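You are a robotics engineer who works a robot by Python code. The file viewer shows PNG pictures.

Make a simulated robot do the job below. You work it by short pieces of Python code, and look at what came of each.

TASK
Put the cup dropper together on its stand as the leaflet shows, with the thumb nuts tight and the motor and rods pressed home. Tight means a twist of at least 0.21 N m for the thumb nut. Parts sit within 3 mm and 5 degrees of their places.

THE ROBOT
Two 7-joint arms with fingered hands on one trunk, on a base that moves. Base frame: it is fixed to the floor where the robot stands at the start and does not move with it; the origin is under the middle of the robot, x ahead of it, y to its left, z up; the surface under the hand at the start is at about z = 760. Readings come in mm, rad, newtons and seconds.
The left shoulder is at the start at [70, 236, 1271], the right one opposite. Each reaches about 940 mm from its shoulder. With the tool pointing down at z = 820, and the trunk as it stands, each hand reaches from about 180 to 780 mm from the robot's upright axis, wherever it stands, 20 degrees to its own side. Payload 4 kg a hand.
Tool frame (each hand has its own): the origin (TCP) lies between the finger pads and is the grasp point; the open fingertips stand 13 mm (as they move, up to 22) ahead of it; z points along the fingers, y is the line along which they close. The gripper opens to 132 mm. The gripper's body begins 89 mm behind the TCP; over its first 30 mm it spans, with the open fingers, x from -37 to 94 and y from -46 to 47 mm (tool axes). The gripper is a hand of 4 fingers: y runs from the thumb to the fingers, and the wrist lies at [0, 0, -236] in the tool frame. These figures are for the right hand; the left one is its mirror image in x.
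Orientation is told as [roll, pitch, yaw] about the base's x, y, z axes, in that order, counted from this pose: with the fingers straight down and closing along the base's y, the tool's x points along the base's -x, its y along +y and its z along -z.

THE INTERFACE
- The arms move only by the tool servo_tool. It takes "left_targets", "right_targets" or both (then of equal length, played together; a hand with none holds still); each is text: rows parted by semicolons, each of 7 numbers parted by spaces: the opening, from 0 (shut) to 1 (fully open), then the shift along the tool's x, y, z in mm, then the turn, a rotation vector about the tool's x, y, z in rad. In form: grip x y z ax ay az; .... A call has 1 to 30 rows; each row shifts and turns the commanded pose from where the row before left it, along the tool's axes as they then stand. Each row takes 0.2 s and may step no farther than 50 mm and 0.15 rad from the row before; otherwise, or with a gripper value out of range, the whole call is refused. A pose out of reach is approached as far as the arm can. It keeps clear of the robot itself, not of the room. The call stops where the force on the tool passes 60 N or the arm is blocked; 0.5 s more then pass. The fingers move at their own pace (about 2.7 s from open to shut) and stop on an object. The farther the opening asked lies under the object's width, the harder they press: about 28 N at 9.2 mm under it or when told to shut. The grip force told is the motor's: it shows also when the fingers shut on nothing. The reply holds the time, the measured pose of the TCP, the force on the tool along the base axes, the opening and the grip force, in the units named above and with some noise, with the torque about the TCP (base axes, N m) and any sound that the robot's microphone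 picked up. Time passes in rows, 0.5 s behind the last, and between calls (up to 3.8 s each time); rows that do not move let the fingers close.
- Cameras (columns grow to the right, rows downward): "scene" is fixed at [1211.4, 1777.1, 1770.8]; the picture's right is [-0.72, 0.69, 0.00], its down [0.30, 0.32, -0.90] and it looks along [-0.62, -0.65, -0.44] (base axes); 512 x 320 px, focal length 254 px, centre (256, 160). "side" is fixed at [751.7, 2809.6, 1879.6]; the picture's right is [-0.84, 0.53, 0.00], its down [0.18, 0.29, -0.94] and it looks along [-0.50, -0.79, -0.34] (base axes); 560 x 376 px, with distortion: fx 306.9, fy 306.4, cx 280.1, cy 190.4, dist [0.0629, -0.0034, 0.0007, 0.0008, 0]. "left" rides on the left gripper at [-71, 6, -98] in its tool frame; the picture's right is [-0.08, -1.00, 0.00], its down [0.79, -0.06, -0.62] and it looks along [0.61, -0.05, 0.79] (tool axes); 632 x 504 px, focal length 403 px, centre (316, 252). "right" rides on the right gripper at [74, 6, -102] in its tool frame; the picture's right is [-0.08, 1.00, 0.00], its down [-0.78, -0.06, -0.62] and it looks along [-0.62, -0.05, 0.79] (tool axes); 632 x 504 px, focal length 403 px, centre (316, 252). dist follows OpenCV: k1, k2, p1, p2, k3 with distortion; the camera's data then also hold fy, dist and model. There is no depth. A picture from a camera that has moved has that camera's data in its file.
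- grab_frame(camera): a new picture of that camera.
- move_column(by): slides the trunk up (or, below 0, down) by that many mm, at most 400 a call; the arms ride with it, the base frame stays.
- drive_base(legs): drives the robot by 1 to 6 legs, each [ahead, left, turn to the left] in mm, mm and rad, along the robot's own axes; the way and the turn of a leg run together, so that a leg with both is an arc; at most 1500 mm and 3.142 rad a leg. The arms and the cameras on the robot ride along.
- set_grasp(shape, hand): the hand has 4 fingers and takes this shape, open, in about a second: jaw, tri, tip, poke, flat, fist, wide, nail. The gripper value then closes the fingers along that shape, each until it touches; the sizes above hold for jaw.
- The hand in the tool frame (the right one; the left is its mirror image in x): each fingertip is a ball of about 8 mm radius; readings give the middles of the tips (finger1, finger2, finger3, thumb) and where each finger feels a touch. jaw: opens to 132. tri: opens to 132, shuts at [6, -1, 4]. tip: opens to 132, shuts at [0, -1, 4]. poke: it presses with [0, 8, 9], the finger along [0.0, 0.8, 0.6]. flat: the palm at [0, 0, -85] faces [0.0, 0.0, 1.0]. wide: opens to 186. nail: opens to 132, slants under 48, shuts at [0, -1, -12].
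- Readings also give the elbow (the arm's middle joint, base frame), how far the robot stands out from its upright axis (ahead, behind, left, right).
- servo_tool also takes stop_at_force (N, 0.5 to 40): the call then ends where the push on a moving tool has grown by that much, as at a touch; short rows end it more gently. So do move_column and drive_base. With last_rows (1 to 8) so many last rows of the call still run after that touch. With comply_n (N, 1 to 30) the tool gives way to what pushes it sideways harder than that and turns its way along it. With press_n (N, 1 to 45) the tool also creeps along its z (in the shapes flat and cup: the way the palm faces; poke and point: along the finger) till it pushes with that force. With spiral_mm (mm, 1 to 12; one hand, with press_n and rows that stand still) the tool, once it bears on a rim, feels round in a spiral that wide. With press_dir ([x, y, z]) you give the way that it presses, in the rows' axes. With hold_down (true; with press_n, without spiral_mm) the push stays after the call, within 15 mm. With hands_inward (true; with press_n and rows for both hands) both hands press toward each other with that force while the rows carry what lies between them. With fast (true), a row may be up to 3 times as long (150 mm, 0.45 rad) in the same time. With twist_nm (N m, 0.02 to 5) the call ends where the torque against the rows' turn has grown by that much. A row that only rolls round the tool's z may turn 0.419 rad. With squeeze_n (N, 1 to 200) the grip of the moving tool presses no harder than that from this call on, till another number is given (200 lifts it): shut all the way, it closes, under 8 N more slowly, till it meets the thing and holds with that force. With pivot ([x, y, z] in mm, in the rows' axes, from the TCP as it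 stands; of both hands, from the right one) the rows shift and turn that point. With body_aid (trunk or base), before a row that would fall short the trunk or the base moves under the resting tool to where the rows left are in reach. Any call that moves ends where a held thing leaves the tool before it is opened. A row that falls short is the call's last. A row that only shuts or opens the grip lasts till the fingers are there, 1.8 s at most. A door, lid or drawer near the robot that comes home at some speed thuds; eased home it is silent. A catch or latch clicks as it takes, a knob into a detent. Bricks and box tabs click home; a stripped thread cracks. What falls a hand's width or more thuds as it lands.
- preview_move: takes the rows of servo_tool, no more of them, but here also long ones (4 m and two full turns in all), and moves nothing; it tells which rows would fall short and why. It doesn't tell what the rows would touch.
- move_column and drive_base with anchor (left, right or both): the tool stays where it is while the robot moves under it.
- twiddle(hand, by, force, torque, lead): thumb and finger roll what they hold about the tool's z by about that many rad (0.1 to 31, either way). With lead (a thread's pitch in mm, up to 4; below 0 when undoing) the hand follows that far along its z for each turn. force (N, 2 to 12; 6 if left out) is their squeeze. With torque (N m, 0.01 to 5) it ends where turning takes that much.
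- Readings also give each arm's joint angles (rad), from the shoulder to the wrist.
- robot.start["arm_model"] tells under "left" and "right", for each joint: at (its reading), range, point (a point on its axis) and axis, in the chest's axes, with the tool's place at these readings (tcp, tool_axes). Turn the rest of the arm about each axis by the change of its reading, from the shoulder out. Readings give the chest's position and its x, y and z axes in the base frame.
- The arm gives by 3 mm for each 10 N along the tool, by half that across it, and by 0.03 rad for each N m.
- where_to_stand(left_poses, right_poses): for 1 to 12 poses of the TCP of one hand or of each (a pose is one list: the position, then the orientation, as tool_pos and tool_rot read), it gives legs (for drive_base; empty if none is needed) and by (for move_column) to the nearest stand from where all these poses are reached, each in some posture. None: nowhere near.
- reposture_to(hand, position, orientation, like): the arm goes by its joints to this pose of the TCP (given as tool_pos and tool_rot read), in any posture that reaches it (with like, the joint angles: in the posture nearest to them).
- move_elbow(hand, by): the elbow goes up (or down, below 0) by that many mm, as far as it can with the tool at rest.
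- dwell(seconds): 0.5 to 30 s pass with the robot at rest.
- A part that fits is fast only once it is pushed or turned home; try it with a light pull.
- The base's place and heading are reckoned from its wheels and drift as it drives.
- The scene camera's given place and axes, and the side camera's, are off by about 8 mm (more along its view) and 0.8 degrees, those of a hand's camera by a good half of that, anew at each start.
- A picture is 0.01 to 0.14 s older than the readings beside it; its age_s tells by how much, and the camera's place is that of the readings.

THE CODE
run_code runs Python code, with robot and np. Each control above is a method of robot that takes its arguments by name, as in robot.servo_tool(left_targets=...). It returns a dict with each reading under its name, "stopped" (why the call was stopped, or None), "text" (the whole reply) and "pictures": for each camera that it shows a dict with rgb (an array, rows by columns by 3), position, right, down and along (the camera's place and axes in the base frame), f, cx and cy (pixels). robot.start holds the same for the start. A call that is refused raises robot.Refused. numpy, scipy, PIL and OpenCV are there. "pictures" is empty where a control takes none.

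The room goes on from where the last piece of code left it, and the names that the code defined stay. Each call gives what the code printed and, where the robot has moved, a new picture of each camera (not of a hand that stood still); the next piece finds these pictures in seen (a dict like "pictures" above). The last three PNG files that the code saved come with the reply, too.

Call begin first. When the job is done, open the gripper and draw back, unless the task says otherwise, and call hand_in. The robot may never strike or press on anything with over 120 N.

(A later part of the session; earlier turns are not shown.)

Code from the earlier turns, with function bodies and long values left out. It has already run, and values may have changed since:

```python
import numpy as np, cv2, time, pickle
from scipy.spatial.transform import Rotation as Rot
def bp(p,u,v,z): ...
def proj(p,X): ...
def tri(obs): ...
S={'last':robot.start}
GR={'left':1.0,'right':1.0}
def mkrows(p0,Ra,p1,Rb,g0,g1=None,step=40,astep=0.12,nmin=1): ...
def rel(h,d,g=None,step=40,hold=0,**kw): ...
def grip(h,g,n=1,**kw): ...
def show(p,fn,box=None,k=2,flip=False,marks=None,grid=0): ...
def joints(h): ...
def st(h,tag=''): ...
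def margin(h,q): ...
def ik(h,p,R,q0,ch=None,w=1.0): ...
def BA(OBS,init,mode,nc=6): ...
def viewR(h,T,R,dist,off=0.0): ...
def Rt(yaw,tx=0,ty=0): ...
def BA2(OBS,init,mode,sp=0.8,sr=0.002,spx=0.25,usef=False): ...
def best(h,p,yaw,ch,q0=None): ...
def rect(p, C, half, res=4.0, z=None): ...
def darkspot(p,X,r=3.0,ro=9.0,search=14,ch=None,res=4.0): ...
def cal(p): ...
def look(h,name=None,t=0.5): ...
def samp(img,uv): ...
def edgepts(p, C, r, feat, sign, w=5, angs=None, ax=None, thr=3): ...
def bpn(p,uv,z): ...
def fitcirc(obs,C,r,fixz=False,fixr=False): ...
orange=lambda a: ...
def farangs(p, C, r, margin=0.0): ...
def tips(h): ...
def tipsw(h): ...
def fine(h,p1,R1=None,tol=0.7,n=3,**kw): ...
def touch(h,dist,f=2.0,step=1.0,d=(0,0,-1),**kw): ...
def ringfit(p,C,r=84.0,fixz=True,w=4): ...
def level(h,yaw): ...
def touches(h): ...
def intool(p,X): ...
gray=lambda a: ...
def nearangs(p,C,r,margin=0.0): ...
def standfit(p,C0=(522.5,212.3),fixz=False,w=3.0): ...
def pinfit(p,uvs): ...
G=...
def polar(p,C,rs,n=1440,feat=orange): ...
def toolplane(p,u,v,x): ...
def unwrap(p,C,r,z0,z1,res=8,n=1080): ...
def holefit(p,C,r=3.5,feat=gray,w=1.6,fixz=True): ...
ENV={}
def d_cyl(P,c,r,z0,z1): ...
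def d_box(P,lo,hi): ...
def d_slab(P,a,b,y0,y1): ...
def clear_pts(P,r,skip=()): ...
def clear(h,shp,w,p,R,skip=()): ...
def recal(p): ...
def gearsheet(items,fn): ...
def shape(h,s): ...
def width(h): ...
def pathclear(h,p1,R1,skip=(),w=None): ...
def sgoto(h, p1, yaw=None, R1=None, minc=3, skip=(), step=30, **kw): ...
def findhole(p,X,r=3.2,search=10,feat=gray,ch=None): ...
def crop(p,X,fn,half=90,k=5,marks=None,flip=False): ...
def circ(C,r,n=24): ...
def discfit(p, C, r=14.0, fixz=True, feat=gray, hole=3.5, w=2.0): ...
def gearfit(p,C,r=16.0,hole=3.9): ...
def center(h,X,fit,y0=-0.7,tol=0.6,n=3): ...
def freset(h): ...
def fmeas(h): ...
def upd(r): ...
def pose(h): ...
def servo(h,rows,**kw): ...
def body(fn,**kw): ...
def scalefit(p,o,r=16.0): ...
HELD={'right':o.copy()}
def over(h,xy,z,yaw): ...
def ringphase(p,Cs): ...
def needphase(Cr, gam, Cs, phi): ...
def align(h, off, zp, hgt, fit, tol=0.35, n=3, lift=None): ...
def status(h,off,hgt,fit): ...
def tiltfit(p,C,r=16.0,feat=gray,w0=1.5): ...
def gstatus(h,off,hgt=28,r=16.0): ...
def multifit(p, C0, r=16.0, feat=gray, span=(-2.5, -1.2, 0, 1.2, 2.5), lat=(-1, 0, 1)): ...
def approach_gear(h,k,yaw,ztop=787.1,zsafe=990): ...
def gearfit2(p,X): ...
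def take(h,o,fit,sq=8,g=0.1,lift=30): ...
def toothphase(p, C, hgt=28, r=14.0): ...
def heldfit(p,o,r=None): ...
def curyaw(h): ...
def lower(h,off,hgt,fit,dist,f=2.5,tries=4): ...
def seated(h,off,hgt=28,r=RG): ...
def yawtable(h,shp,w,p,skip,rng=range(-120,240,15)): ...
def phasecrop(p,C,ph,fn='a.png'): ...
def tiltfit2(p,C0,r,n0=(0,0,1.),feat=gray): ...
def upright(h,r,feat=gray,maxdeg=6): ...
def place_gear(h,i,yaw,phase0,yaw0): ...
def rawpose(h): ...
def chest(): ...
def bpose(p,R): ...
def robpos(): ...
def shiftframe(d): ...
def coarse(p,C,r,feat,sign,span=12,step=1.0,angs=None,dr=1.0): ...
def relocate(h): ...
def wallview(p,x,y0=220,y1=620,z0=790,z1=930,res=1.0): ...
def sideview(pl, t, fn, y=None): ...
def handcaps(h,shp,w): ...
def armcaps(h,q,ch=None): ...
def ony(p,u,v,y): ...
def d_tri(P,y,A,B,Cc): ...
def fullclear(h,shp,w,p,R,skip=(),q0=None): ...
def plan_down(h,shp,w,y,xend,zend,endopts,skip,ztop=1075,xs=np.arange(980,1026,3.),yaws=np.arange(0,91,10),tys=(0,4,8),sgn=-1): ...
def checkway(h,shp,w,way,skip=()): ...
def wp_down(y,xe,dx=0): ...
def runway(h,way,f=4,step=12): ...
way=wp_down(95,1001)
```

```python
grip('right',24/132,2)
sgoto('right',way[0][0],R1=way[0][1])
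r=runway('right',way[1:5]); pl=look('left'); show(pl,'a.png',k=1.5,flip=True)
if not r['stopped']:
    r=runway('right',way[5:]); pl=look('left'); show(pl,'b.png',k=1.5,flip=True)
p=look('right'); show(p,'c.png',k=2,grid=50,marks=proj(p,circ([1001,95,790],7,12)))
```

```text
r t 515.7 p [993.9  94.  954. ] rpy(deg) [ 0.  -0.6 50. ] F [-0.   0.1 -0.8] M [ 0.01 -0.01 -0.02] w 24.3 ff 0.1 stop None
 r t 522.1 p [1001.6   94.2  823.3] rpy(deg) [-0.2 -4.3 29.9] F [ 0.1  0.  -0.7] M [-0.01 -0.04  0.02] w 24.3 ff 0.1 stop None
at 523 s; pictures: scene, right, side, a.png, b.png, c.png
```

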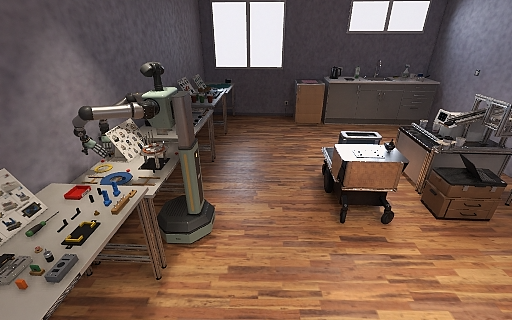

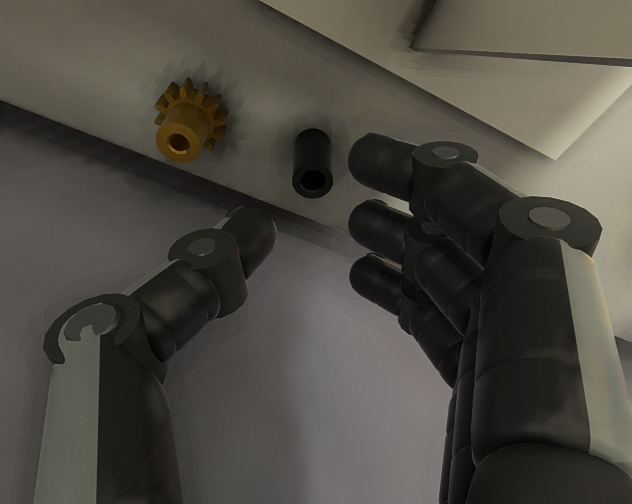

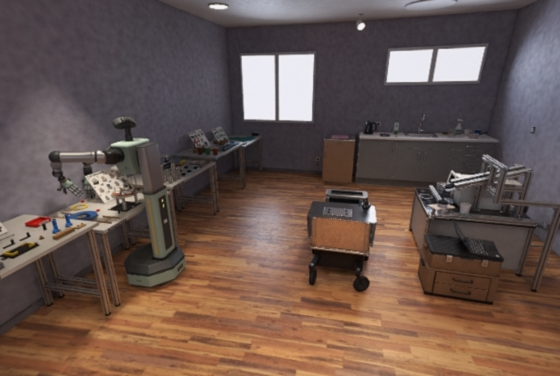

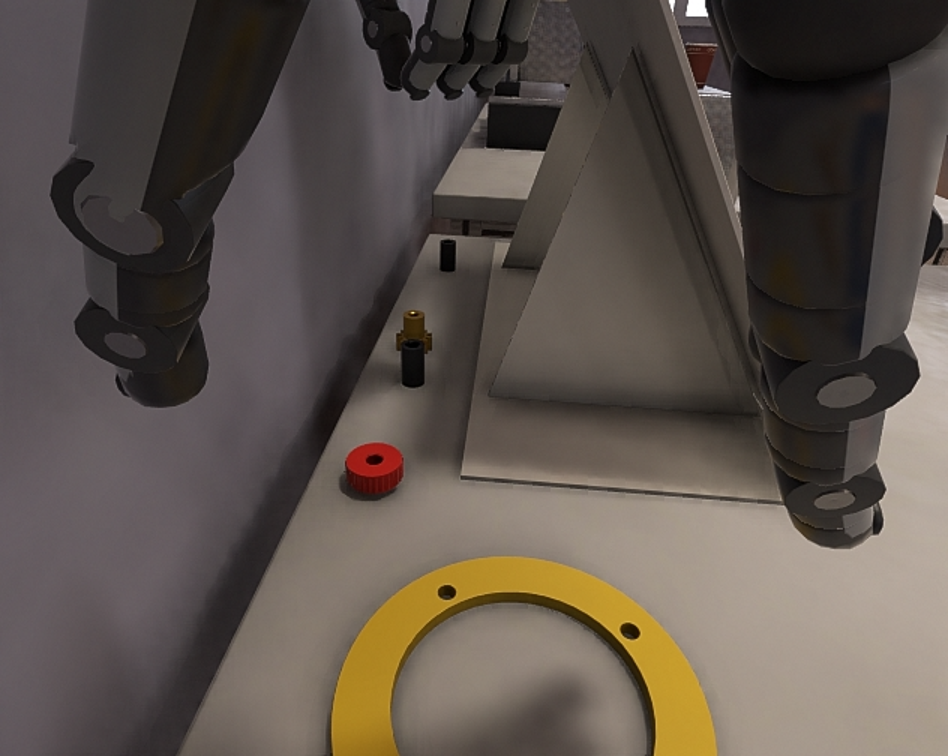

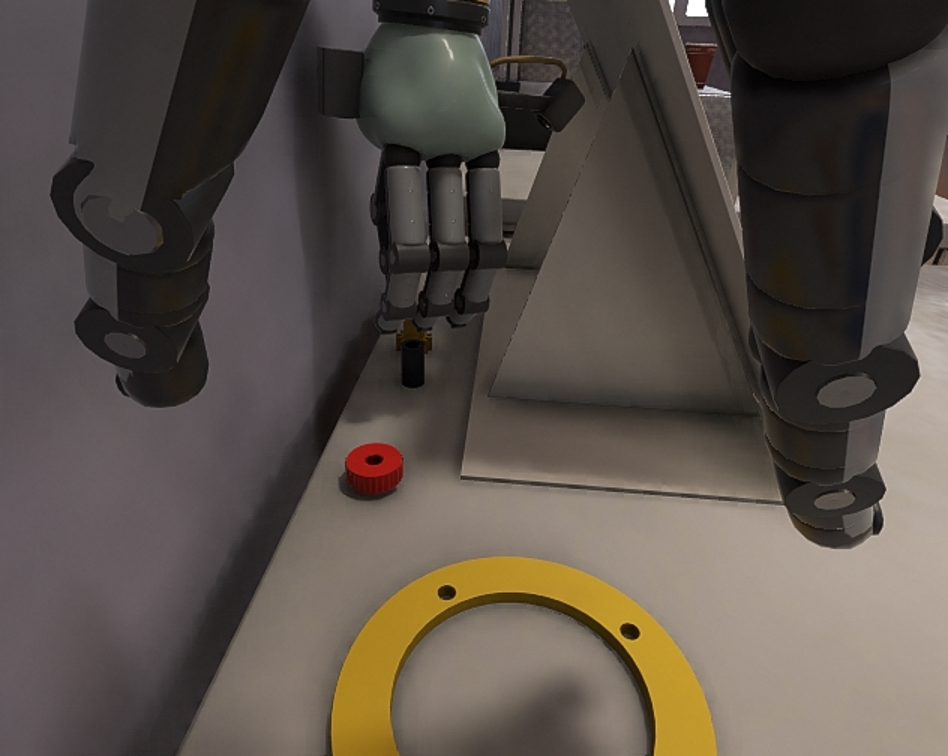

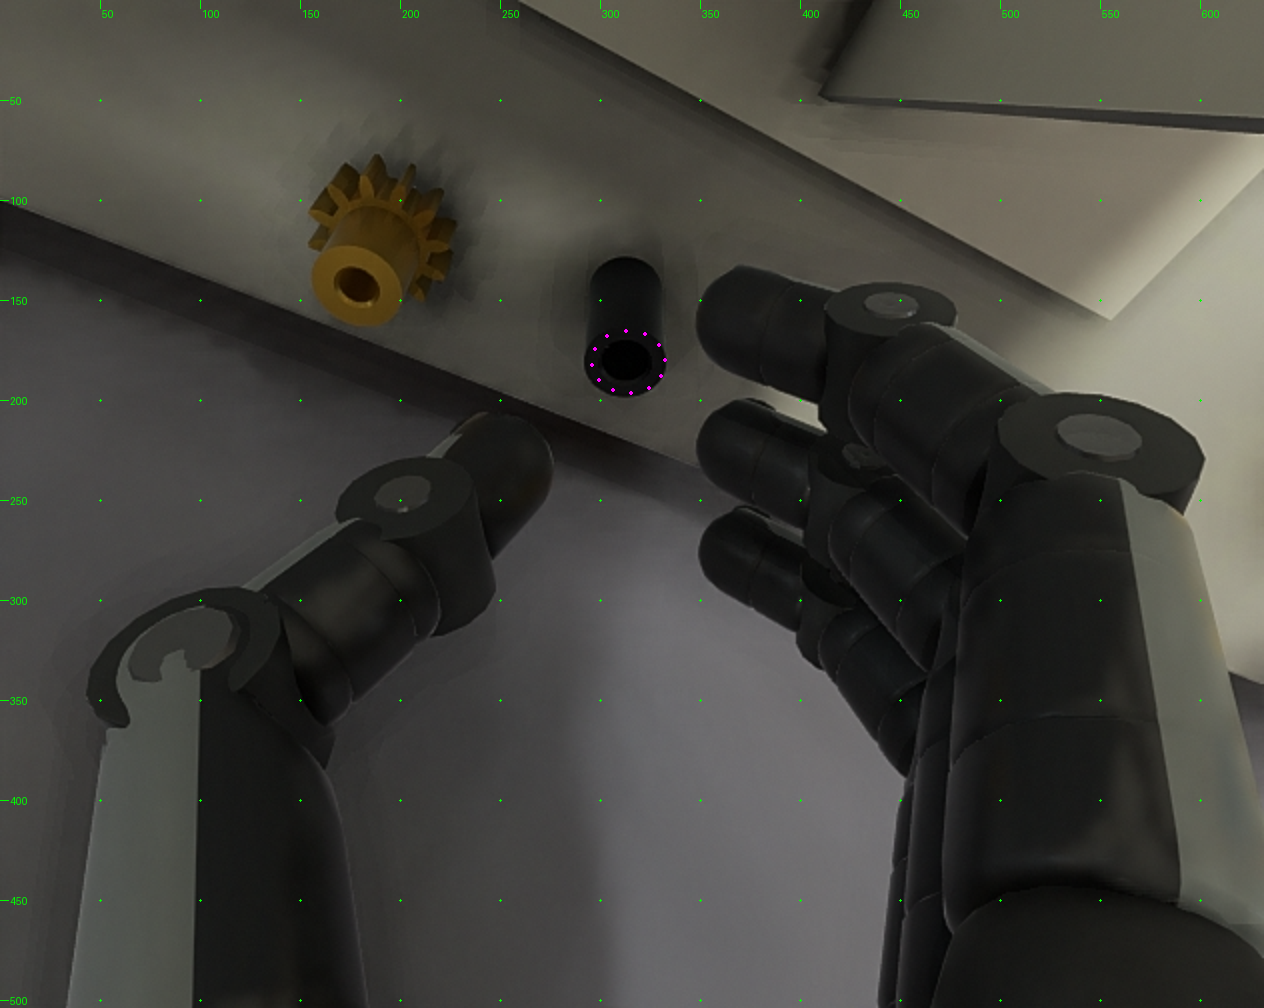

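```python
X2,e=tri([(p,312.7,180.2),(pl,632-413/1.5,504-345/1.5)]); print('sp2',X2,e)
X3,e=tri([(p,178.5,143),(pl,632-414/1.5,504-314.5/1.5)]); print('pinion',X3,e)
def outerfit(p,C,r,feat=gray,fixr=True,half=100,w=1.5):
    C=np.array(C,float)
    for it in range(3):
        fa=np.degrees(np.arctan2(*(C-p['position'])[1::-1]))
        uv,a=edgepts(p,C,r,feat,0,w=w if it<1 else 0.7,thr=1,angs=fa+np.arange(-half,half+1,5))
        C,rr,e=fitcirc([(p,uv)],C,r,fixz=True,fixr=fixr)
    return C,rr,e
for z in(788,789,790):
    print(z,outerfit(p,bp(p,312.7,180.2,z),7.8,fixr=False,half=85),outerfit(p,bp(p,178.5,143,z),8,fixr=False,feat=lambda a:a[...,0]-a[...,2],half=85))
print('spacer foot near edge',bp(p,313,128,759.5),'table by gear', 759.5)
```

```text
sp2 [1001.39   94.63  788.57] [0.24, 0.24]
pinion [1008.55   44.2   787.91] [0.22, 0.22]
788 (array([1002.53,   95.  ,  788.  ]), np.float64(8.013060920919202), np.float64(0.016145114468550048)) (array([1009.09,   44.23,  788.  ]), np.float64(8.003290846470257), np.float64(0.010985954380677398))
789 (array([1002.04,   94.74,  789.  ]), np.float64(7.913380835552563), np.float64(0.020850292596147568)) (array([1008.56,   44.34,  789.  ]), np.float64(7.910319871593923), np.float64(0.001638801301100834))
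790 (array([1001.41,   94.48,  790.  ]), np.float64(7.902633216256505), np.float64(0.006308814156620102)) (array([1007.88,   44.46,  790.  ]), np.float64(7.901355010869505), np.float64(0.00019926082476917628))
spacer foot near edge [994.83  91.38 759.5 ] table by gear 759.5
at 523 s; pictures: none, as the robot has not moved
```

```python
ZT=788.0
def spfit(p,X): 
    C,rr,e=outerfit(p,[X[0],X[1],X[2]],8.0,half=85); return C,round(e,2)
def descend_to(h,C,dz=-1.0,y0=-0.7,f=3,step=4):
    t,R=pose(h); tgt=np.array(C)+[0,0,dz]; tip=R@np.array([0,y0,4.5]); tgt[:2]-=tip[:2]; d=tgt-t
    rel(h,[d[0],d[1],0],hold=1); return rel(h,[0,0,d[2]],step=step,stop_at_force=f)
def center2(h,C,fit,y0=-0.7,tol=0.7):
    for i in range(3):
        p=look(h); C,e=fit(p,C); t,R=p['tool']; d=(C-t-R@np.array([0,y0,4.5]))[:2]; o=R.T@np.r_[d,0]; print('  off',o,e,'top-TCP %.1f'%(C[2]-t[2]))
        if abs(o[0])<tol and abs(o[1])<1.2: break
        rel(h,[*d,0],hold=1)
    return p,C
C=np.array([1002.5,95,ZT]); r=descend_to('right',C); p,C=center2('right',C,spfit)
HELD['right']=intool(p,C)
r=grip('right',12/132,4,squeeze_n=6); print(width('right'),S['last']['right_finger_force'],touches('right'),tips('right').ravel())
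rel('right',[0,0,33],step=5); st('right'); print(touches('right'))
show(look('right'),'a.png',k=1.5); show(look('left'),'b.png',k=4,box=(280,190,440,320),flip=True)
```

```text
off [ 0.35 -0.95 -0.02] 0.02 top-TCP 1.5
13.5 5.3 [None, [1.5, 8.3, 5.6], None, [-0.6, -7.2, 4.1]] [ 22.8  14.    3.4  -0.7  13.5   6.1 -22.4  12.5   4.3  -0.5 -15.1   3.4]
 r t 531.0 p [1001.3   96.1  820.2] rpy(deg) [-0.3 -4.4 30. ] F [ 0.3 -0.8  0.3] M [-0.04 -0.03  0.03] w 11.1 ff 0.3 stop None
[None, [1.3, 8.1, 6.4], None, [-0.9, -6.8, 4.6]]
at 532 s; pictures: scene, right, side, a.png, b.png
```

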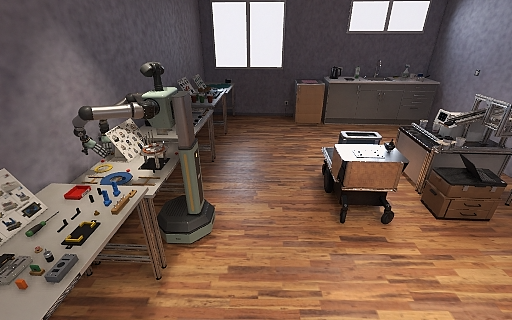

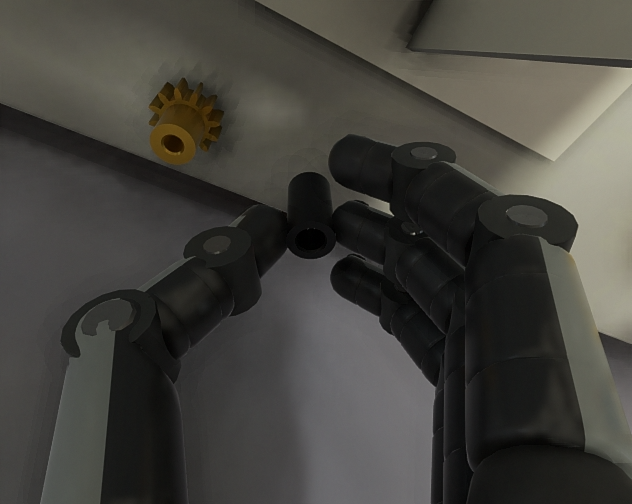

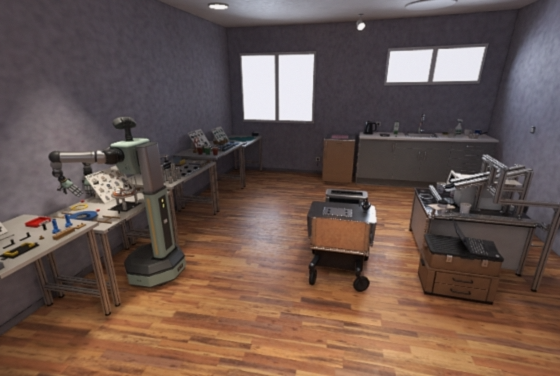

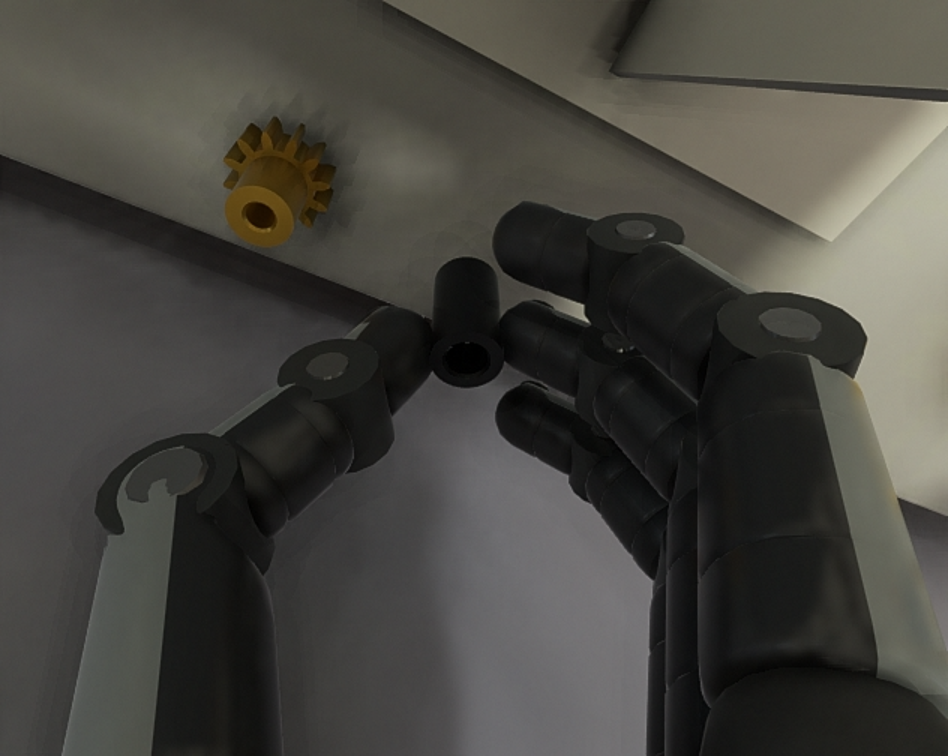

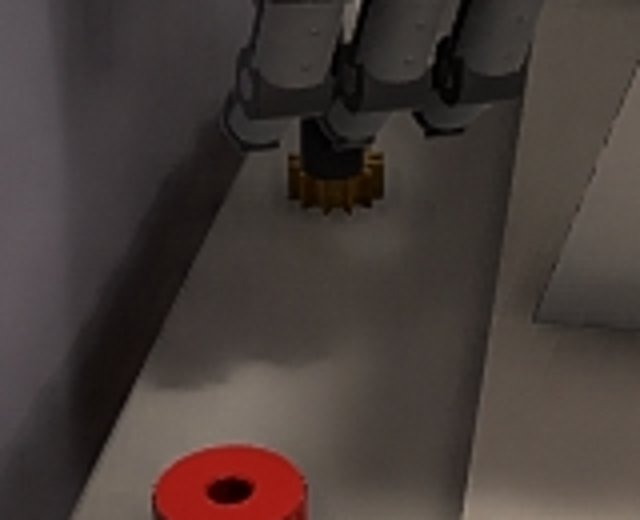

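```python
r=grip('right',0.02,3,squeeze_n=7); print(width('right'),S['last']['right_finger_force'],touches('right'),tips('right').ravel())
r=runway('right',way[::-1][1:]); print(width('right'),S['last']['right_finger_force'],touches('right')); del ENV['sp2']
for P_ in([620,-110,790],[600,-40,790],[640,-170,790]):
    R=Rt(30,0,-4); print(P_,fullclear('right','jaw',24,P_,R,skip=('table',)), ik('right',np.array(P_,float),R,joints('right'),w=3)[0])
```

```text
11.0 7.0 [None, [-0.1, 8.6, 5.2], None, [0.2, -6.9, 4.7]] [ 22.3  11.3   4.4  -0.1  15.3   5.7 -23.1  10.    4.3   0.4 -12.7   2.9]
 r t 544.4 p [ 989.7   92.6 1075. ] rpy(deg) [ 0.3 -7.7 10. ] F [-0.3 -0.6  0.1] M [ 0.   -0.03  0.  ] w 8.1 ff 7.1 stop None
8.1 7.1 [None, [0.2, 7.1, 5.5], None, [-0.7, -5.8, 4.0]]
[620, -110, 790] ((53.8, 'rack'), (116.1, 'rod2'), np.float64(0.1), np.float64(0.13)) [ 0.93  1.2  -1.69  2.39 -1.11 -0.71  0.49]
[600, -40, 790] ((71.2, 'rod0'), (131.4, 'rod1'), np.float64(0.1), np.float64(0.09)) [ 1.2   0.84 -2.05  2.42 -1.16 -0.78  0.96]
[640, -170, 790] ((34.4, 'rack'), (102.6, 'rod3'), np.float64(0.0), np.float64(0.21)) [ 0.68  1.38 -1.39  2.31 -1.03 -0.58  0.21]
at 544 s; pictures: scene, right, side
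```

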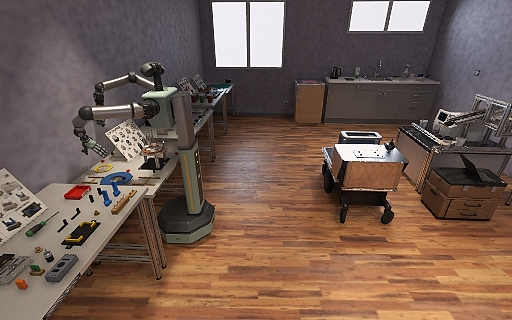

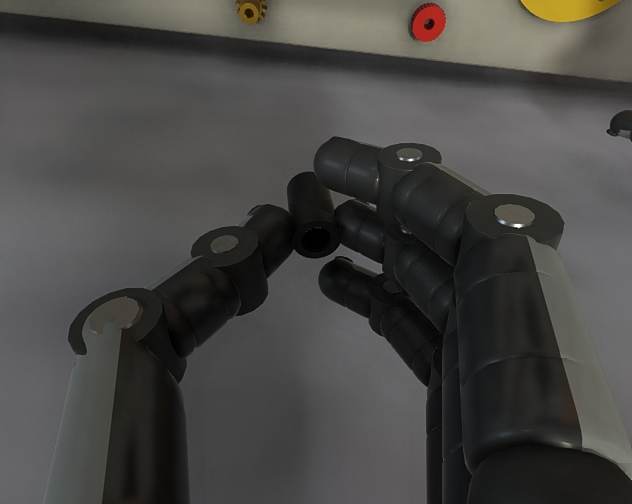

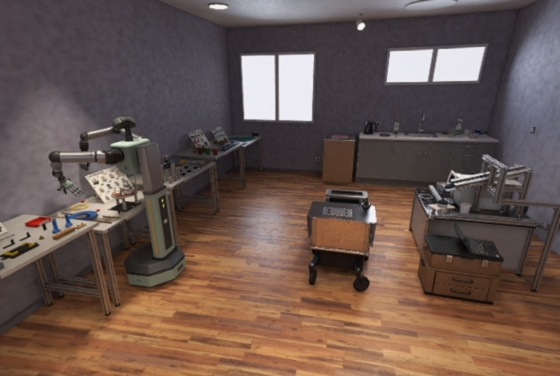

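```python
Rp=Rt(30,0,-4)
def wp_park(x,y): return [([860,y,1075],Rp),([690,y,975],Rp),([x,y,900],Rp),([x,y,800],Rp)]
w2=wp_park(635,10); checkway('right','jaw',14,[pose('right')]+w2)
```

```text
[860, 10, 1075] (28.6, 'wall') arm (178.3, 'wall') 0.0 [ 2.23  0.55 -2.11  1.98 -1.15  0.39  0.87] 0.32
[690, 10, 975] (45.6, 'rod0') arm (256.2, 'rod0') 5.5 [ 1.68  0.69 -1.67  2.51 -1.47 -0.03  1.31] 0.0
[635, 10, 900] (36.2, 'rod0') arm (186.5, 'rod0') 17.7 [ 1.44  0.61 -1.8   2.51 -1.47 -0.34  1.38] 0.0
[635, 10, 800] (26.4, 'table') arm (114.2, 'rod0') 0.1 [ 1.38  0.57 -2.13  2.35 -1.14 -0.64  1.17] 0.16
at 544 s; pictures: none, as the robot has not moved
```

```python
runway('right',w2[:1],f=None,step=25)
body(robot.move_column,by=130); st('right'); st('left')
w2=[([760,10,1040],Rp)]+wp_park(635,10)[1:]; checkway('right','jaw',14,[pose('right')]+w2)
```

```text
r t 546.4 p [ 860.3    9.9 1074.1] rpy(deg) [-0.1 -4.1 30.1] F [ 0.2 -0.1 -0.4] M [ 0.03  0.01 -0.01] w 8.1 ff 7.5 stop None
 r t 548.6 p [ 860.7    9.2 1203.2] rpy(deg) [-0.1 -4.  30.1] F [ 0.7 -0.1 -0.2] M [-0.04  0.02  0.  ] w 8.1 ff 6.7 stop None
 l t 548.6 p [ 948.4  330.2 1032.7] rpy(deg) [ 0.1 22.1 90.3] F [ 0.1  0.3 -0.8] M [-0.01  0.04  0.  ] w 131.5 ff 0.1 stop None
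[760, 10, 1040] (107.7, 'rod0') arm (269.4, 'leaflet') 0.0 [ 1.81  0.61 -2.08  2.26 -1.12 -0.13  1.06] 0.26
[690, 10, 975] (45.6, 'rod0') arm (257.9, 'rod0') 0.1 [ 1.59  0.59 -2.11  2.34 -1.13 -0.42  1.15] 0.17
[635, 10, 900] (36.2, 'rod0') arm (200.0, 'rod0') 0.1 [ 1.25  0.61 -2.08  2.28 -1.14 -0.7   1.07] 0.24
[635, 10, 800] (26.4, 'table') arm (114.2, 'rod0') 0.0 [ 0.67  0.72 -1.63  1.97 -1.03 -0.89  0.47] 0.44
at 549 s; pictures: scene, right, left, side
```

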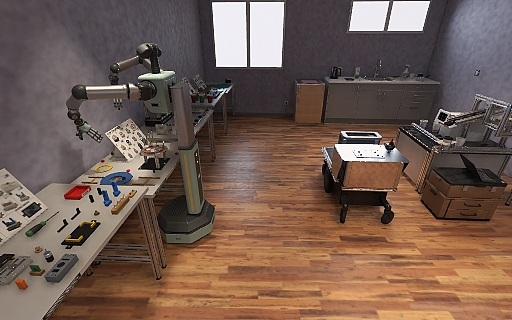

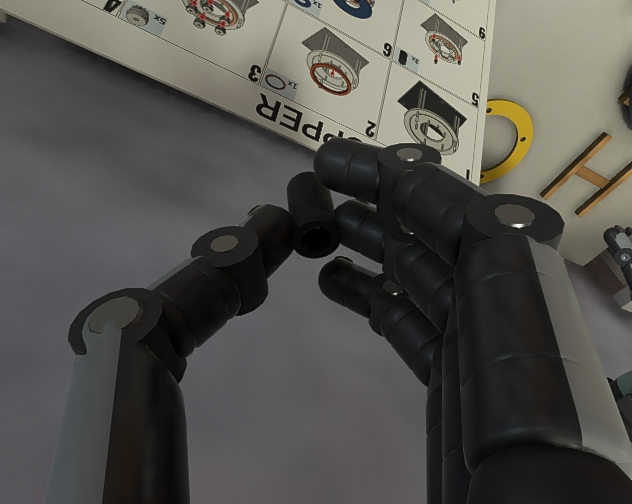

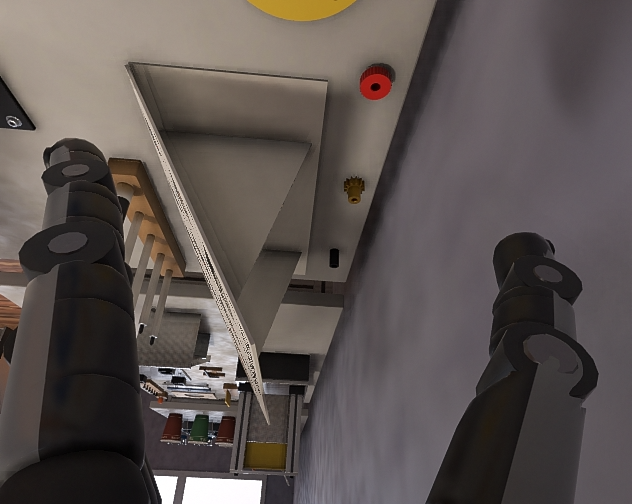

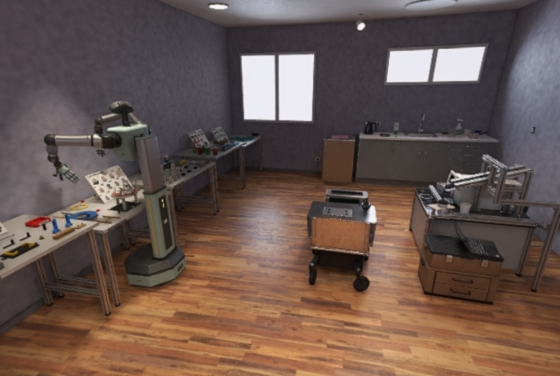

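```python
r=runway('right',w2[:3],f=None,step=22); r=runway('right',w2[3:],f=4)
r=touch('right',18,f=2,step=0.8); st('right')
r=servo('right',[[g/132,0,0,0,0,0,0] for g in(10,14,18,22,26,26)]); rel('right',[0,0,40],step=6)
p=look('right'); show(p,'a.png',k=1.5); print(spfit(p,[635,10,ZT]))
```

```text
r t 553.5 p [637.   13.4 899.8] rpy(deg) [ 0.3 -4.5 30.1] F [-0.7 -0.2 -0.3] M [ 0.02 -0.03  0.03] w 8.1 ff 7.0 stop None
 r t 557.9 p [634.3   8.9 800.1] rpy(deg) [-0.2 -3.9 30. ] F [-0.1 -0.1 -0.1] M [ 0.   -0.06  0.  ] w 8.1 ff 6.7 stop None
  STOP: stopped in row 19 (right hand): the force on the tool changed by as mu
 r t 562.2 p [633.1   8.9 787.2] rpy(deg) [-0.2 -3.9 30. ] F [ 0.2 -0.5  0.9] M [ 0.01 -0.01 -0.02] w 8.1 ff 6.7 stop stopped in row 19 (right hand): the force on the tool changed by as much as was asked; the commanded pose now lies on the row's line, as far along as the tool got
(array([634.35,   9.33, 788.  ]), np.float64(0.16))
at 567 s; pictures: scene, right, side, a.png
```

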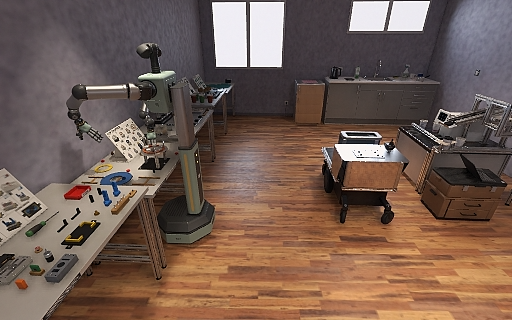

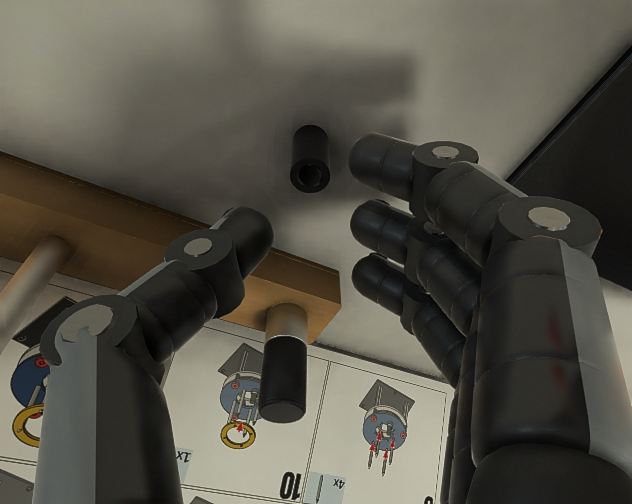

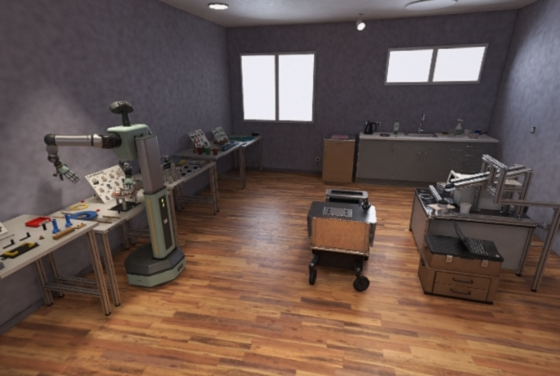

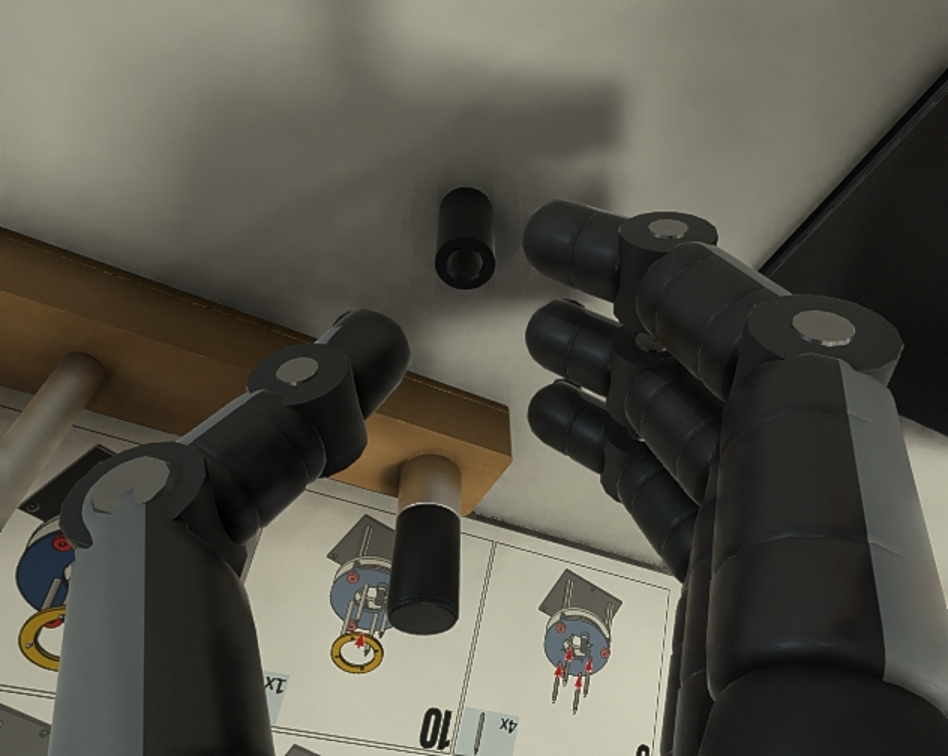

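```python
ENV['sp2']=(d_cyl,(634.4,9.3),8,760,788); ENV['sp3']=(d_cyl,(1002.5,-139),8,760,788); ENV['pinion']=(d_cyl,(1009,44.2),8,760,788); ENV['pinion_t']=(d_cyl,(1009,44.2),14,760,770)
grip('right',24/132,1)
runway('right',[([635,10,900],Rp),([690,10,975],Rp),([780,-40,1080],Rp),([860,-100,1205],Rp)],f=None,step=25)
body(robot.move_column,by=-130); st('right'); st('left')
way=wp_down(-139,1002.5); checkway('right','jaw',24,[pose('right')]+way+[([1002.5,-139,787],Rp)],skip=('sp3','table'))
```

```text
r t 572.4 p [ 860.8  -99.9 1204.3] rpy(deg) [-0.2 -4.1 29.9] F [ 0.2 -1.  -0.4] M [0.02 0.04 0.01] w 24.5 ff 0.0 stop None
 r t 574.5 p [ 860.2  -99.7 1074.7] rpy(deg) [-0.2 -4.1 29.9] F [-0.3  0.7  1.1] M [-0.05  0.01 -0.02] w 24.5 ff 0.0 stop None
 l t 574.5 p [947.8 329.4 904.4] rpy(deg) [ 0.1 21.9 90.4] F [ 0.3 -0.3  0.6] M [-0.06  0.01  0.01] w 131.5 ff 0.0 stop None
[989, -139, 1075] (30.0, 'wall') arm (67.4, 'wall') 0.0 [ 2.14  0.66 -2.2   1.5  -1.22  0.38  0.64] 0.25
[991, -139, 1030] (28.0, 'wall') arm (65.4, 'wall') 0.0 [ 2.02  0.68 -2.15  1.5  -1.2   0.29  0.63] 0.27
[995, -139, 1003] (23.5, 'leaflet') arm (60.8, 'wall') 0.0 [ 1.95  0.69 -2.11  1.47 -1.18  0.25  0.52] 0.29
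[1000, -139, 979] (18.3, 'leaflet') arm (45.4, 'wall') 0.0 [ 1.88  0.65 -2.11  1.37 -1.17  0.29  0.21] 0.29
[995, -139, 955] (14.7, 'leaflet') arm (31.7, 'wall') 0.0 [ 1.85  0.57 -2.17  1.28 -1.19  0.35 -0.15] 0.28
[989, -139, 931] (14.5, 'leaflet') arm (35.0, 'wall') 0.0 [ 1.8   0.57 -2.15  1.28 -1.18  0.31 -0.46] 0.28
[986, -139, 907] (13.4, 'leaflet') arm (38.0, 'wall') 0.0 [ 1.73  0.58 -2.11  1.27 -1.17  0.26 -0.65] 0.29
[986, -139, 883] (13.9, 'leaflet') arm (41.5, 'wall') 0.0 [ 1.65  0.63 -2.03  1.25 -1.14  0.24 -0.7 ] 0.33
[992, -139, 859] (15.6, 'wall') arm (46.4, 'wall') 0.0 [ 1.55  0.67 -1.93  1.23 -1.1   0.16 -0.44] 0.36
[999.5, -139, 838] (14.8, 'leaflet') arm (37.2, 'wall') 0.0 [ 1.51  0.6  -1.94  1.14 -1.11  0.13 -0.1 ] 0.35
[1002.5, -139, 822] (13.6, 'wall') arm (35.8, 'wall') 0.0 [ 1.47  0.58 -1.91  1.1  -1.11  0.09  0.05] 0.36
[1002.5, -139, 787] (13.6, 'wall') arm (27.5, 'leaflet') 0.0 [ 1.37  0.55 -1.84  1.01 -1.09  0.05 -0.02] 0.38
at 575 s; pictures: scene, right, left, side
```

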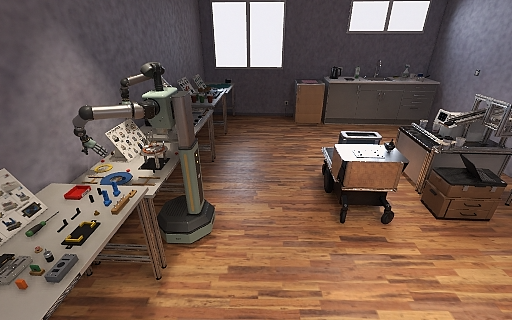

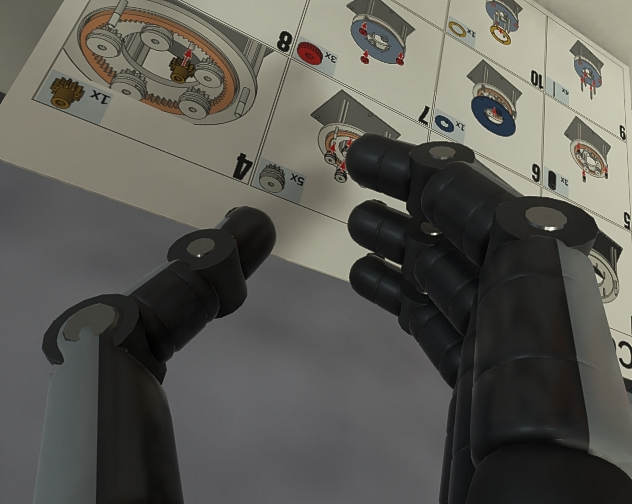

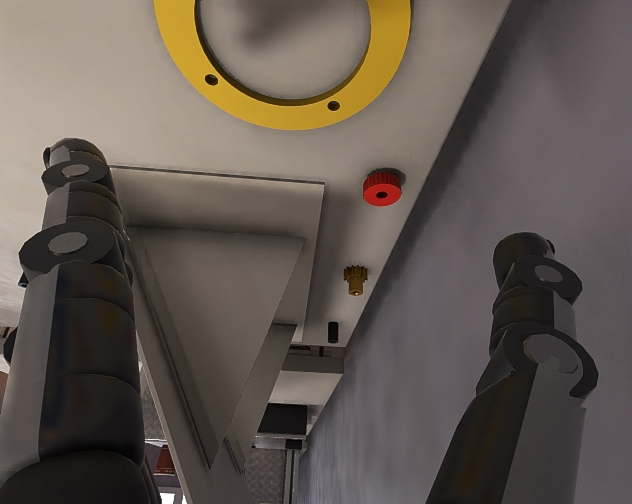

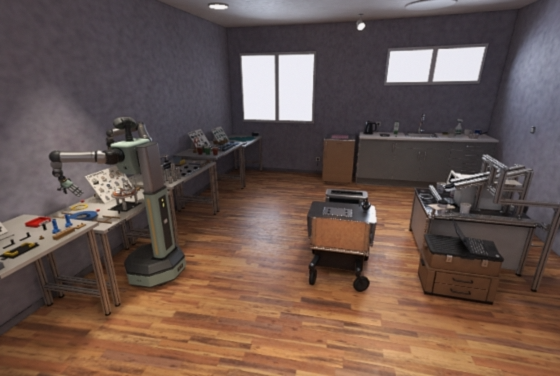

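```python
sgoto('right',way[0][0],R1=way[0][1]); r=runway('right',way[1:])
p=look('right'); Cc,sc=coarse(p,[1002.5,-139,ZT],8,gray,1,span=14,angs=np.degrees(np.arctan2(*(np.array([1002.5,-139,ZT])-p['position'])[1::-1]))+np.arange(-85,86,5)); C,e=spfit(p,Cc); print(Cc,sc,C,e)
show(p,'a.png',k=1.5,marks=proj(p,circ(C,8,12)))
```

```text
r t 588.2 p [1003.9 -140.9  820. ] rpy(deg) [ 0.  -3.9 29.6] F [ 0.1  0.1 -0.3] M [ 0.01 -0.01  0.02] w 24.5 ff 0.1 stop None
[1002.5 -134.   788. ] 25.0 [1003.02 -133.98  788.  ] 0.02
at 589 s; pictures: scene, right, side, a.png
```

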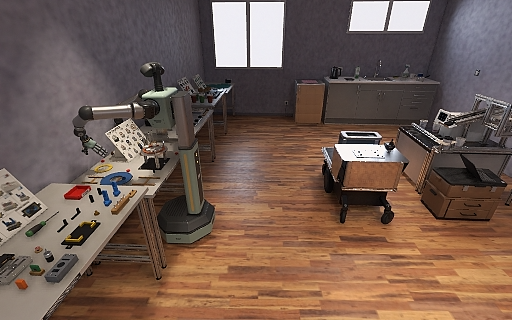

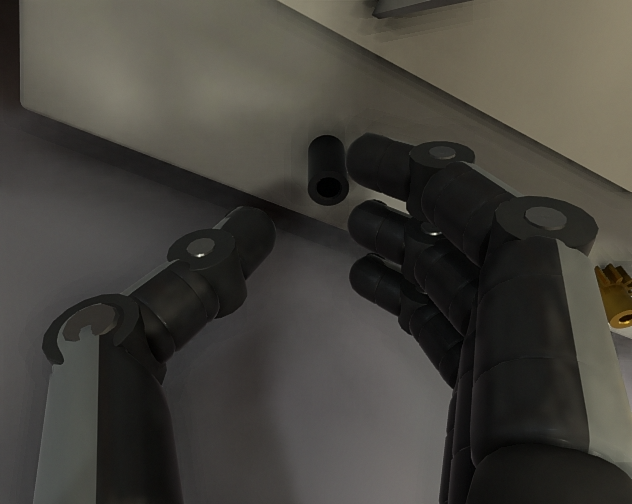

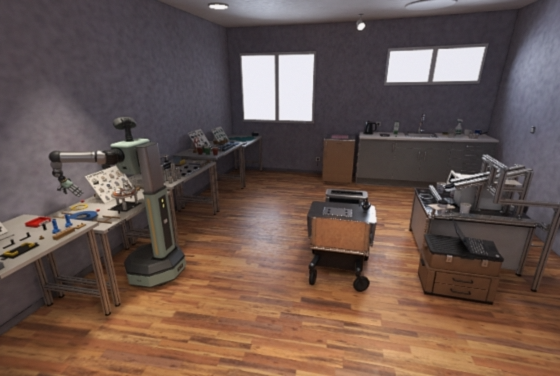

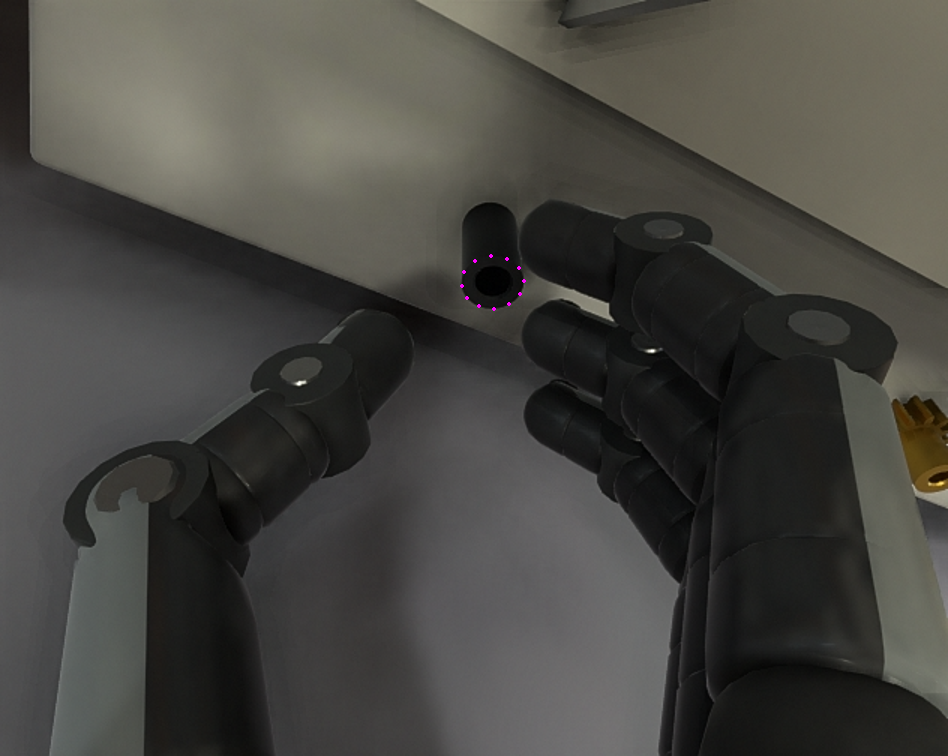

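```python
r=descend_to('right',C); p,C=center2('right',C,spfit)
r=grip('right',0.04,5,squeeze_n=6); print(width('right'),S['last']['right_finger_force'],touches('right'))
rel('right',[0,0,33],step=5); print(width('right'),S['last']['right_finger_force'],touches('right'))
def holding(h):
    t=touches(h); return t is not None and t[1] is not None and t[3] is not None
assert holding('right')
r=runway('right',way[::-1][1:]); del ENV['sp3']; assert holding('right') and not r['stopped']
runway('right',[([860,-90,1075],Rp)],f=None,step=25); body(robot.move_column,by=130)
w2=[([760,-90,1040],Rp)]+wp_park(630,-90)[1:]; checkway('right','jaw',14,[pose('right')]+w2)
```

```text
off [ 1.    0.21 -0.07] 0.01 top-TCP 0.2
  off [-0.67  0.18  0.05] 0.01 top-TCP -0.1
11.5 6.5 [None, [0.9, 8.4, 4.7], None, [-1.1, -7.1, 3.2]]
11.4 5.5 [None, [0.5, 9.6, 5.2], None, [-1.1, -7.0, 4.7]]
 r t 608.2 p [ 988.8 -137.6 1075.2] rpy(deg) [-0.1 -8.  10.3] F [-0.4 -0.2  0.2] M [-0.01 -0.    0.03] w 11.3 ff 6.5 stop None
 r t 609.9 p [ 859.5  -90.  1076.3] rpy(deg) [-0.2 -4.  29.6] F [-1.5  0.2 -0.7] M [ 0.01 -0.01 -0.03] w 11.3 ff 6.1 stop None
[760, -90, 1040] (107.0, 'rod1') arm (268.3, 'wall') 0.0 [ 1.79  0.97 -2.06  2.28 -1.2  -0.16  0.75] 0.23
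[690, -90, 975] (45.0, 'rod1') arm (258.1, 'rod2') 0.1 [ 1.47  1.04 -1.99  2.38 -1.18 -0.44  0.74] 0.14
[630, -90, 900] (33.6, 'rod1') arm (202.4, 'rod2') 0.1 [ 0.94  1.1  -1.74  2.32 -1.1  -0.73  0.54] 0.19
[630, -90, 800] (26.4, 'table') arm (117.9, 'rod2') 0.0 [ 0.35  1.02 -1.29  2.02 -0.86 -0.83  0.04] 0.49
at 612 s; pictures: scene, right, left, side
```

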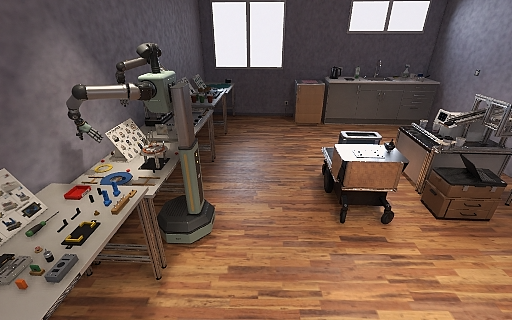

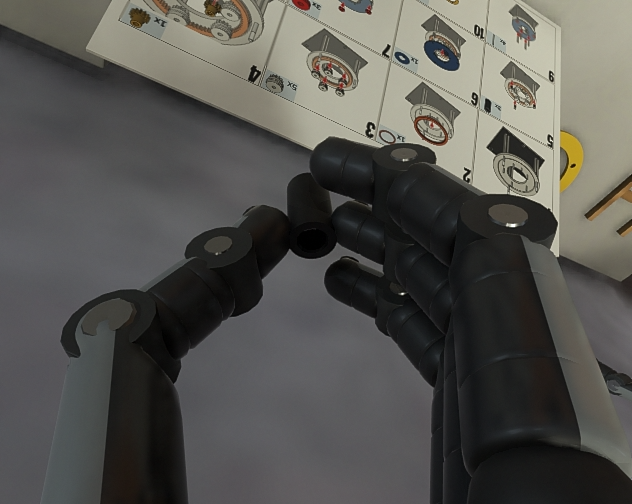

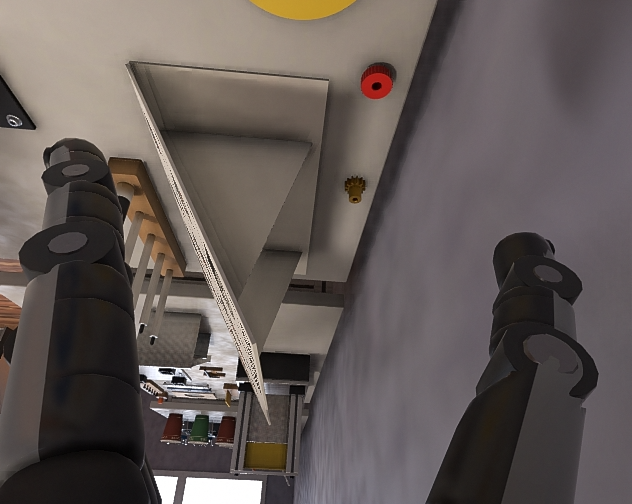

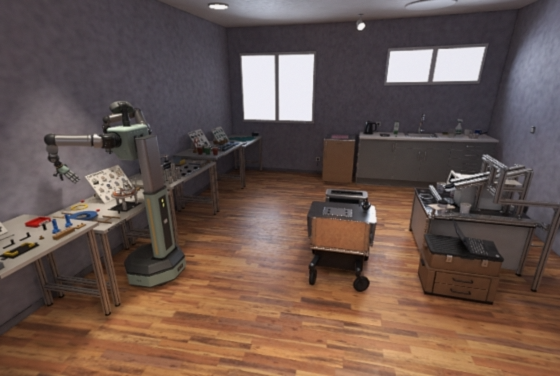

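```python
def park(x,y,name):
    w2=[([760,y,1040],Rp)]+wp_park(x,y)[1:]
    r=runway('right',w2[:3],f=None,step=22); r=runway('right',w2[3:],f=4)
    r=touch('right',18,f=2,step=0.8); st('right')
    r=servo('right',[[g/132,0,0,0,0,0,0] for g in(10,14,18,22,26,26)]); rel('right',[0,0,40],step=6)
    p=look('right'); C,e=spfit(p,[x,y,ZT]); print(C,e); show(p,'a.png',k=1.2); ENV[name]=(d_cyl,C[:2].copy(),8,760,788); G[name]=C
    grip('right',24/132,1)
    runway('right',[([x,y,900],Rp),([690,y,975],Rp),([780,y,1080],Rp),([860,0,1205],Rp)],f=None,step=25)
G['sp2']=np.array([634.4,9.3,ZT])
park(630,-90,'sp3')
body(robot.move_column,by=-130)
way=wp_down(44,1009); checkway('right','jaw',24,[pose('right')]+way+[([1009,44,787],Rp)],skip=('pinion','table'))
for yw,ty in((30,6),(35,6),(30,8),(35,8),(40,6)): print(yw,ty,[clear('right','jaw',24,[1009,44,z],Rt(yw,0,-ty),skip=('pinion','table'))[:2] for z in(787,822)])
```

```text
r t 617.0 p [631.9 -90.8 900.7] rpy(deg) [ 0.  -4.2 30. ] F [-0.2  0.5 -0.2] M [-0.03 -0.    0.  ] w 10.9 ff 6.1 stop None
 r t 621.4 p [630.8 -88.9 800. ] rpy(deg) [ 0.  -4.2 30. ] F [ 0.3 -0.3  0.3] M [ 0.01 -0.01  0.02] w 10.9 ff 6.0 stop None
  STOP: stopped in row 17 (right hand): the force on the tool changed by as mu
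 r t 625.4 p [629.5 -88.1 788.1] rpy(deg) [ 0.  -4.2 30. ] F [-0.3 -0.9  1. ] M [-0.01  0.04 -0.01] w 11.5 ff 6.3 stop stopped in row 17 (right hand): the force on the tool changed by as much as was asked; the commanded pose now lies on the row's line, as far along as the tool got
[630.63 -87.9  788.  ] 0.02
 r t 635.2 p [ 859.4    1.4 1204.5] rpy(deg) [ 0.  -3.6 30. ] F [ 0.4 -0.3  0.2] M [ 0.02 -0.01  0.01] w 23.9 ff 0.1 stop None
[989, 44, 1075] (30.0, 'wall') arm (67.4, 'wall') 0.0 [ 2.1   0.3  -2.14  1.47 -1.14  0.43  1.  ] 0.33
[991, 44, 1030] (28.0, 'wall') arm (65.4, 'wall') 0.0 [ 2.    0.31 -2.11  1.46 -1.13  0.33  0.99] 0.34
[995, 44, 1003] (23.5, 'leaflet') arm (60.8, 'wall') 0.0 [ 1.93  0.32 -2.09  1.44 -1.12  0.28  0.88] 0.35
[1000, 44, 979] (18.3, 'leaflet') arm (45.4, 'wall') 0.0 [ 1.87  0.3  -2.09  1.35 -1.12  0.31  0.56] 0.35
[995, 44, 955] (14.7, 'leaflet') arm (31.7, 'wall') 0.0 [ 1.83  0.22 -2.14  1.24 -1.14  0.4   0.17] 0.33
[989, 44, 931] (14.5, 'leaflet') arm (35.0, 'wall') 0.0 [ 1.78  0.21 -2.13  1.22 -1.14  0.37 -0.14] 0.32
[986, 44, 907] (13.4, 'leaflet') arm (38.0, 'wall') 0.0 [ 1.73  0.21 -2.11  1.21 -1.14  0.32 -0.33] 0.33
[986, 44, 883] (13.9, 'leaflet') arm (41.4, 'wall') 0.0 [ 1.65  0.28 -2.03  1.22 -1.11  0.24 -0.38] 0.36
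[992, 44, 859] (15.6, 'wall') arm (46.4, 'wall') 0.0 [ 1.56  0.33 -1.95  1.22 -1.08  0.13 -0.11] 0.38
[1006, 44, 838] (12.1, 'wall') arm (30.7, 'wall') 0.0 [ 1.52  0.23 -1.97  1.05 -1.11  0.14  0.18] 0.35
[1009, 44, 822] (7.1, 'wall') arm (29.3, 'wall') 0.0 [ 1.47  0.21 -1.94  1.   -1.12  0.11  0.32] 0.35
[1009, 44, 787] (5.1, 'pinion_t') arm (29.3, 'wall') 0.0 [ 1.37  0.18 -1.88  0.88 -1.11  0.05  0.23] 0.35
30 6 [[(5.1, 'pinion_t'), (10.4, 'wall')], [(10.4, 'wall'), (22.8, 'leaflet')]]
35 6 [[(5.1, 'pinion_t'), (12.1, 'wall')], [(12.1, 'wall'), (26.1, 'leaflet')]]
30 8 [[(5.1, 'pinion_t'), (13.9, 'wall')], [(13.9, 'wall'), (21.7, 'leaflet')]]
35 8 [[(5.1, 'pinion_t'), (15.4, 'wall')], [(15.4, 'wall'), (25.1, 'leaflet')]]
40 6 [[(5.1, 'pinion_t'), (11.6, 'wall')], [(11.6, 'wall'), (30.0, 'leaflet')]]
at 637 s; pictures: scene, right, left, side, a.png
```

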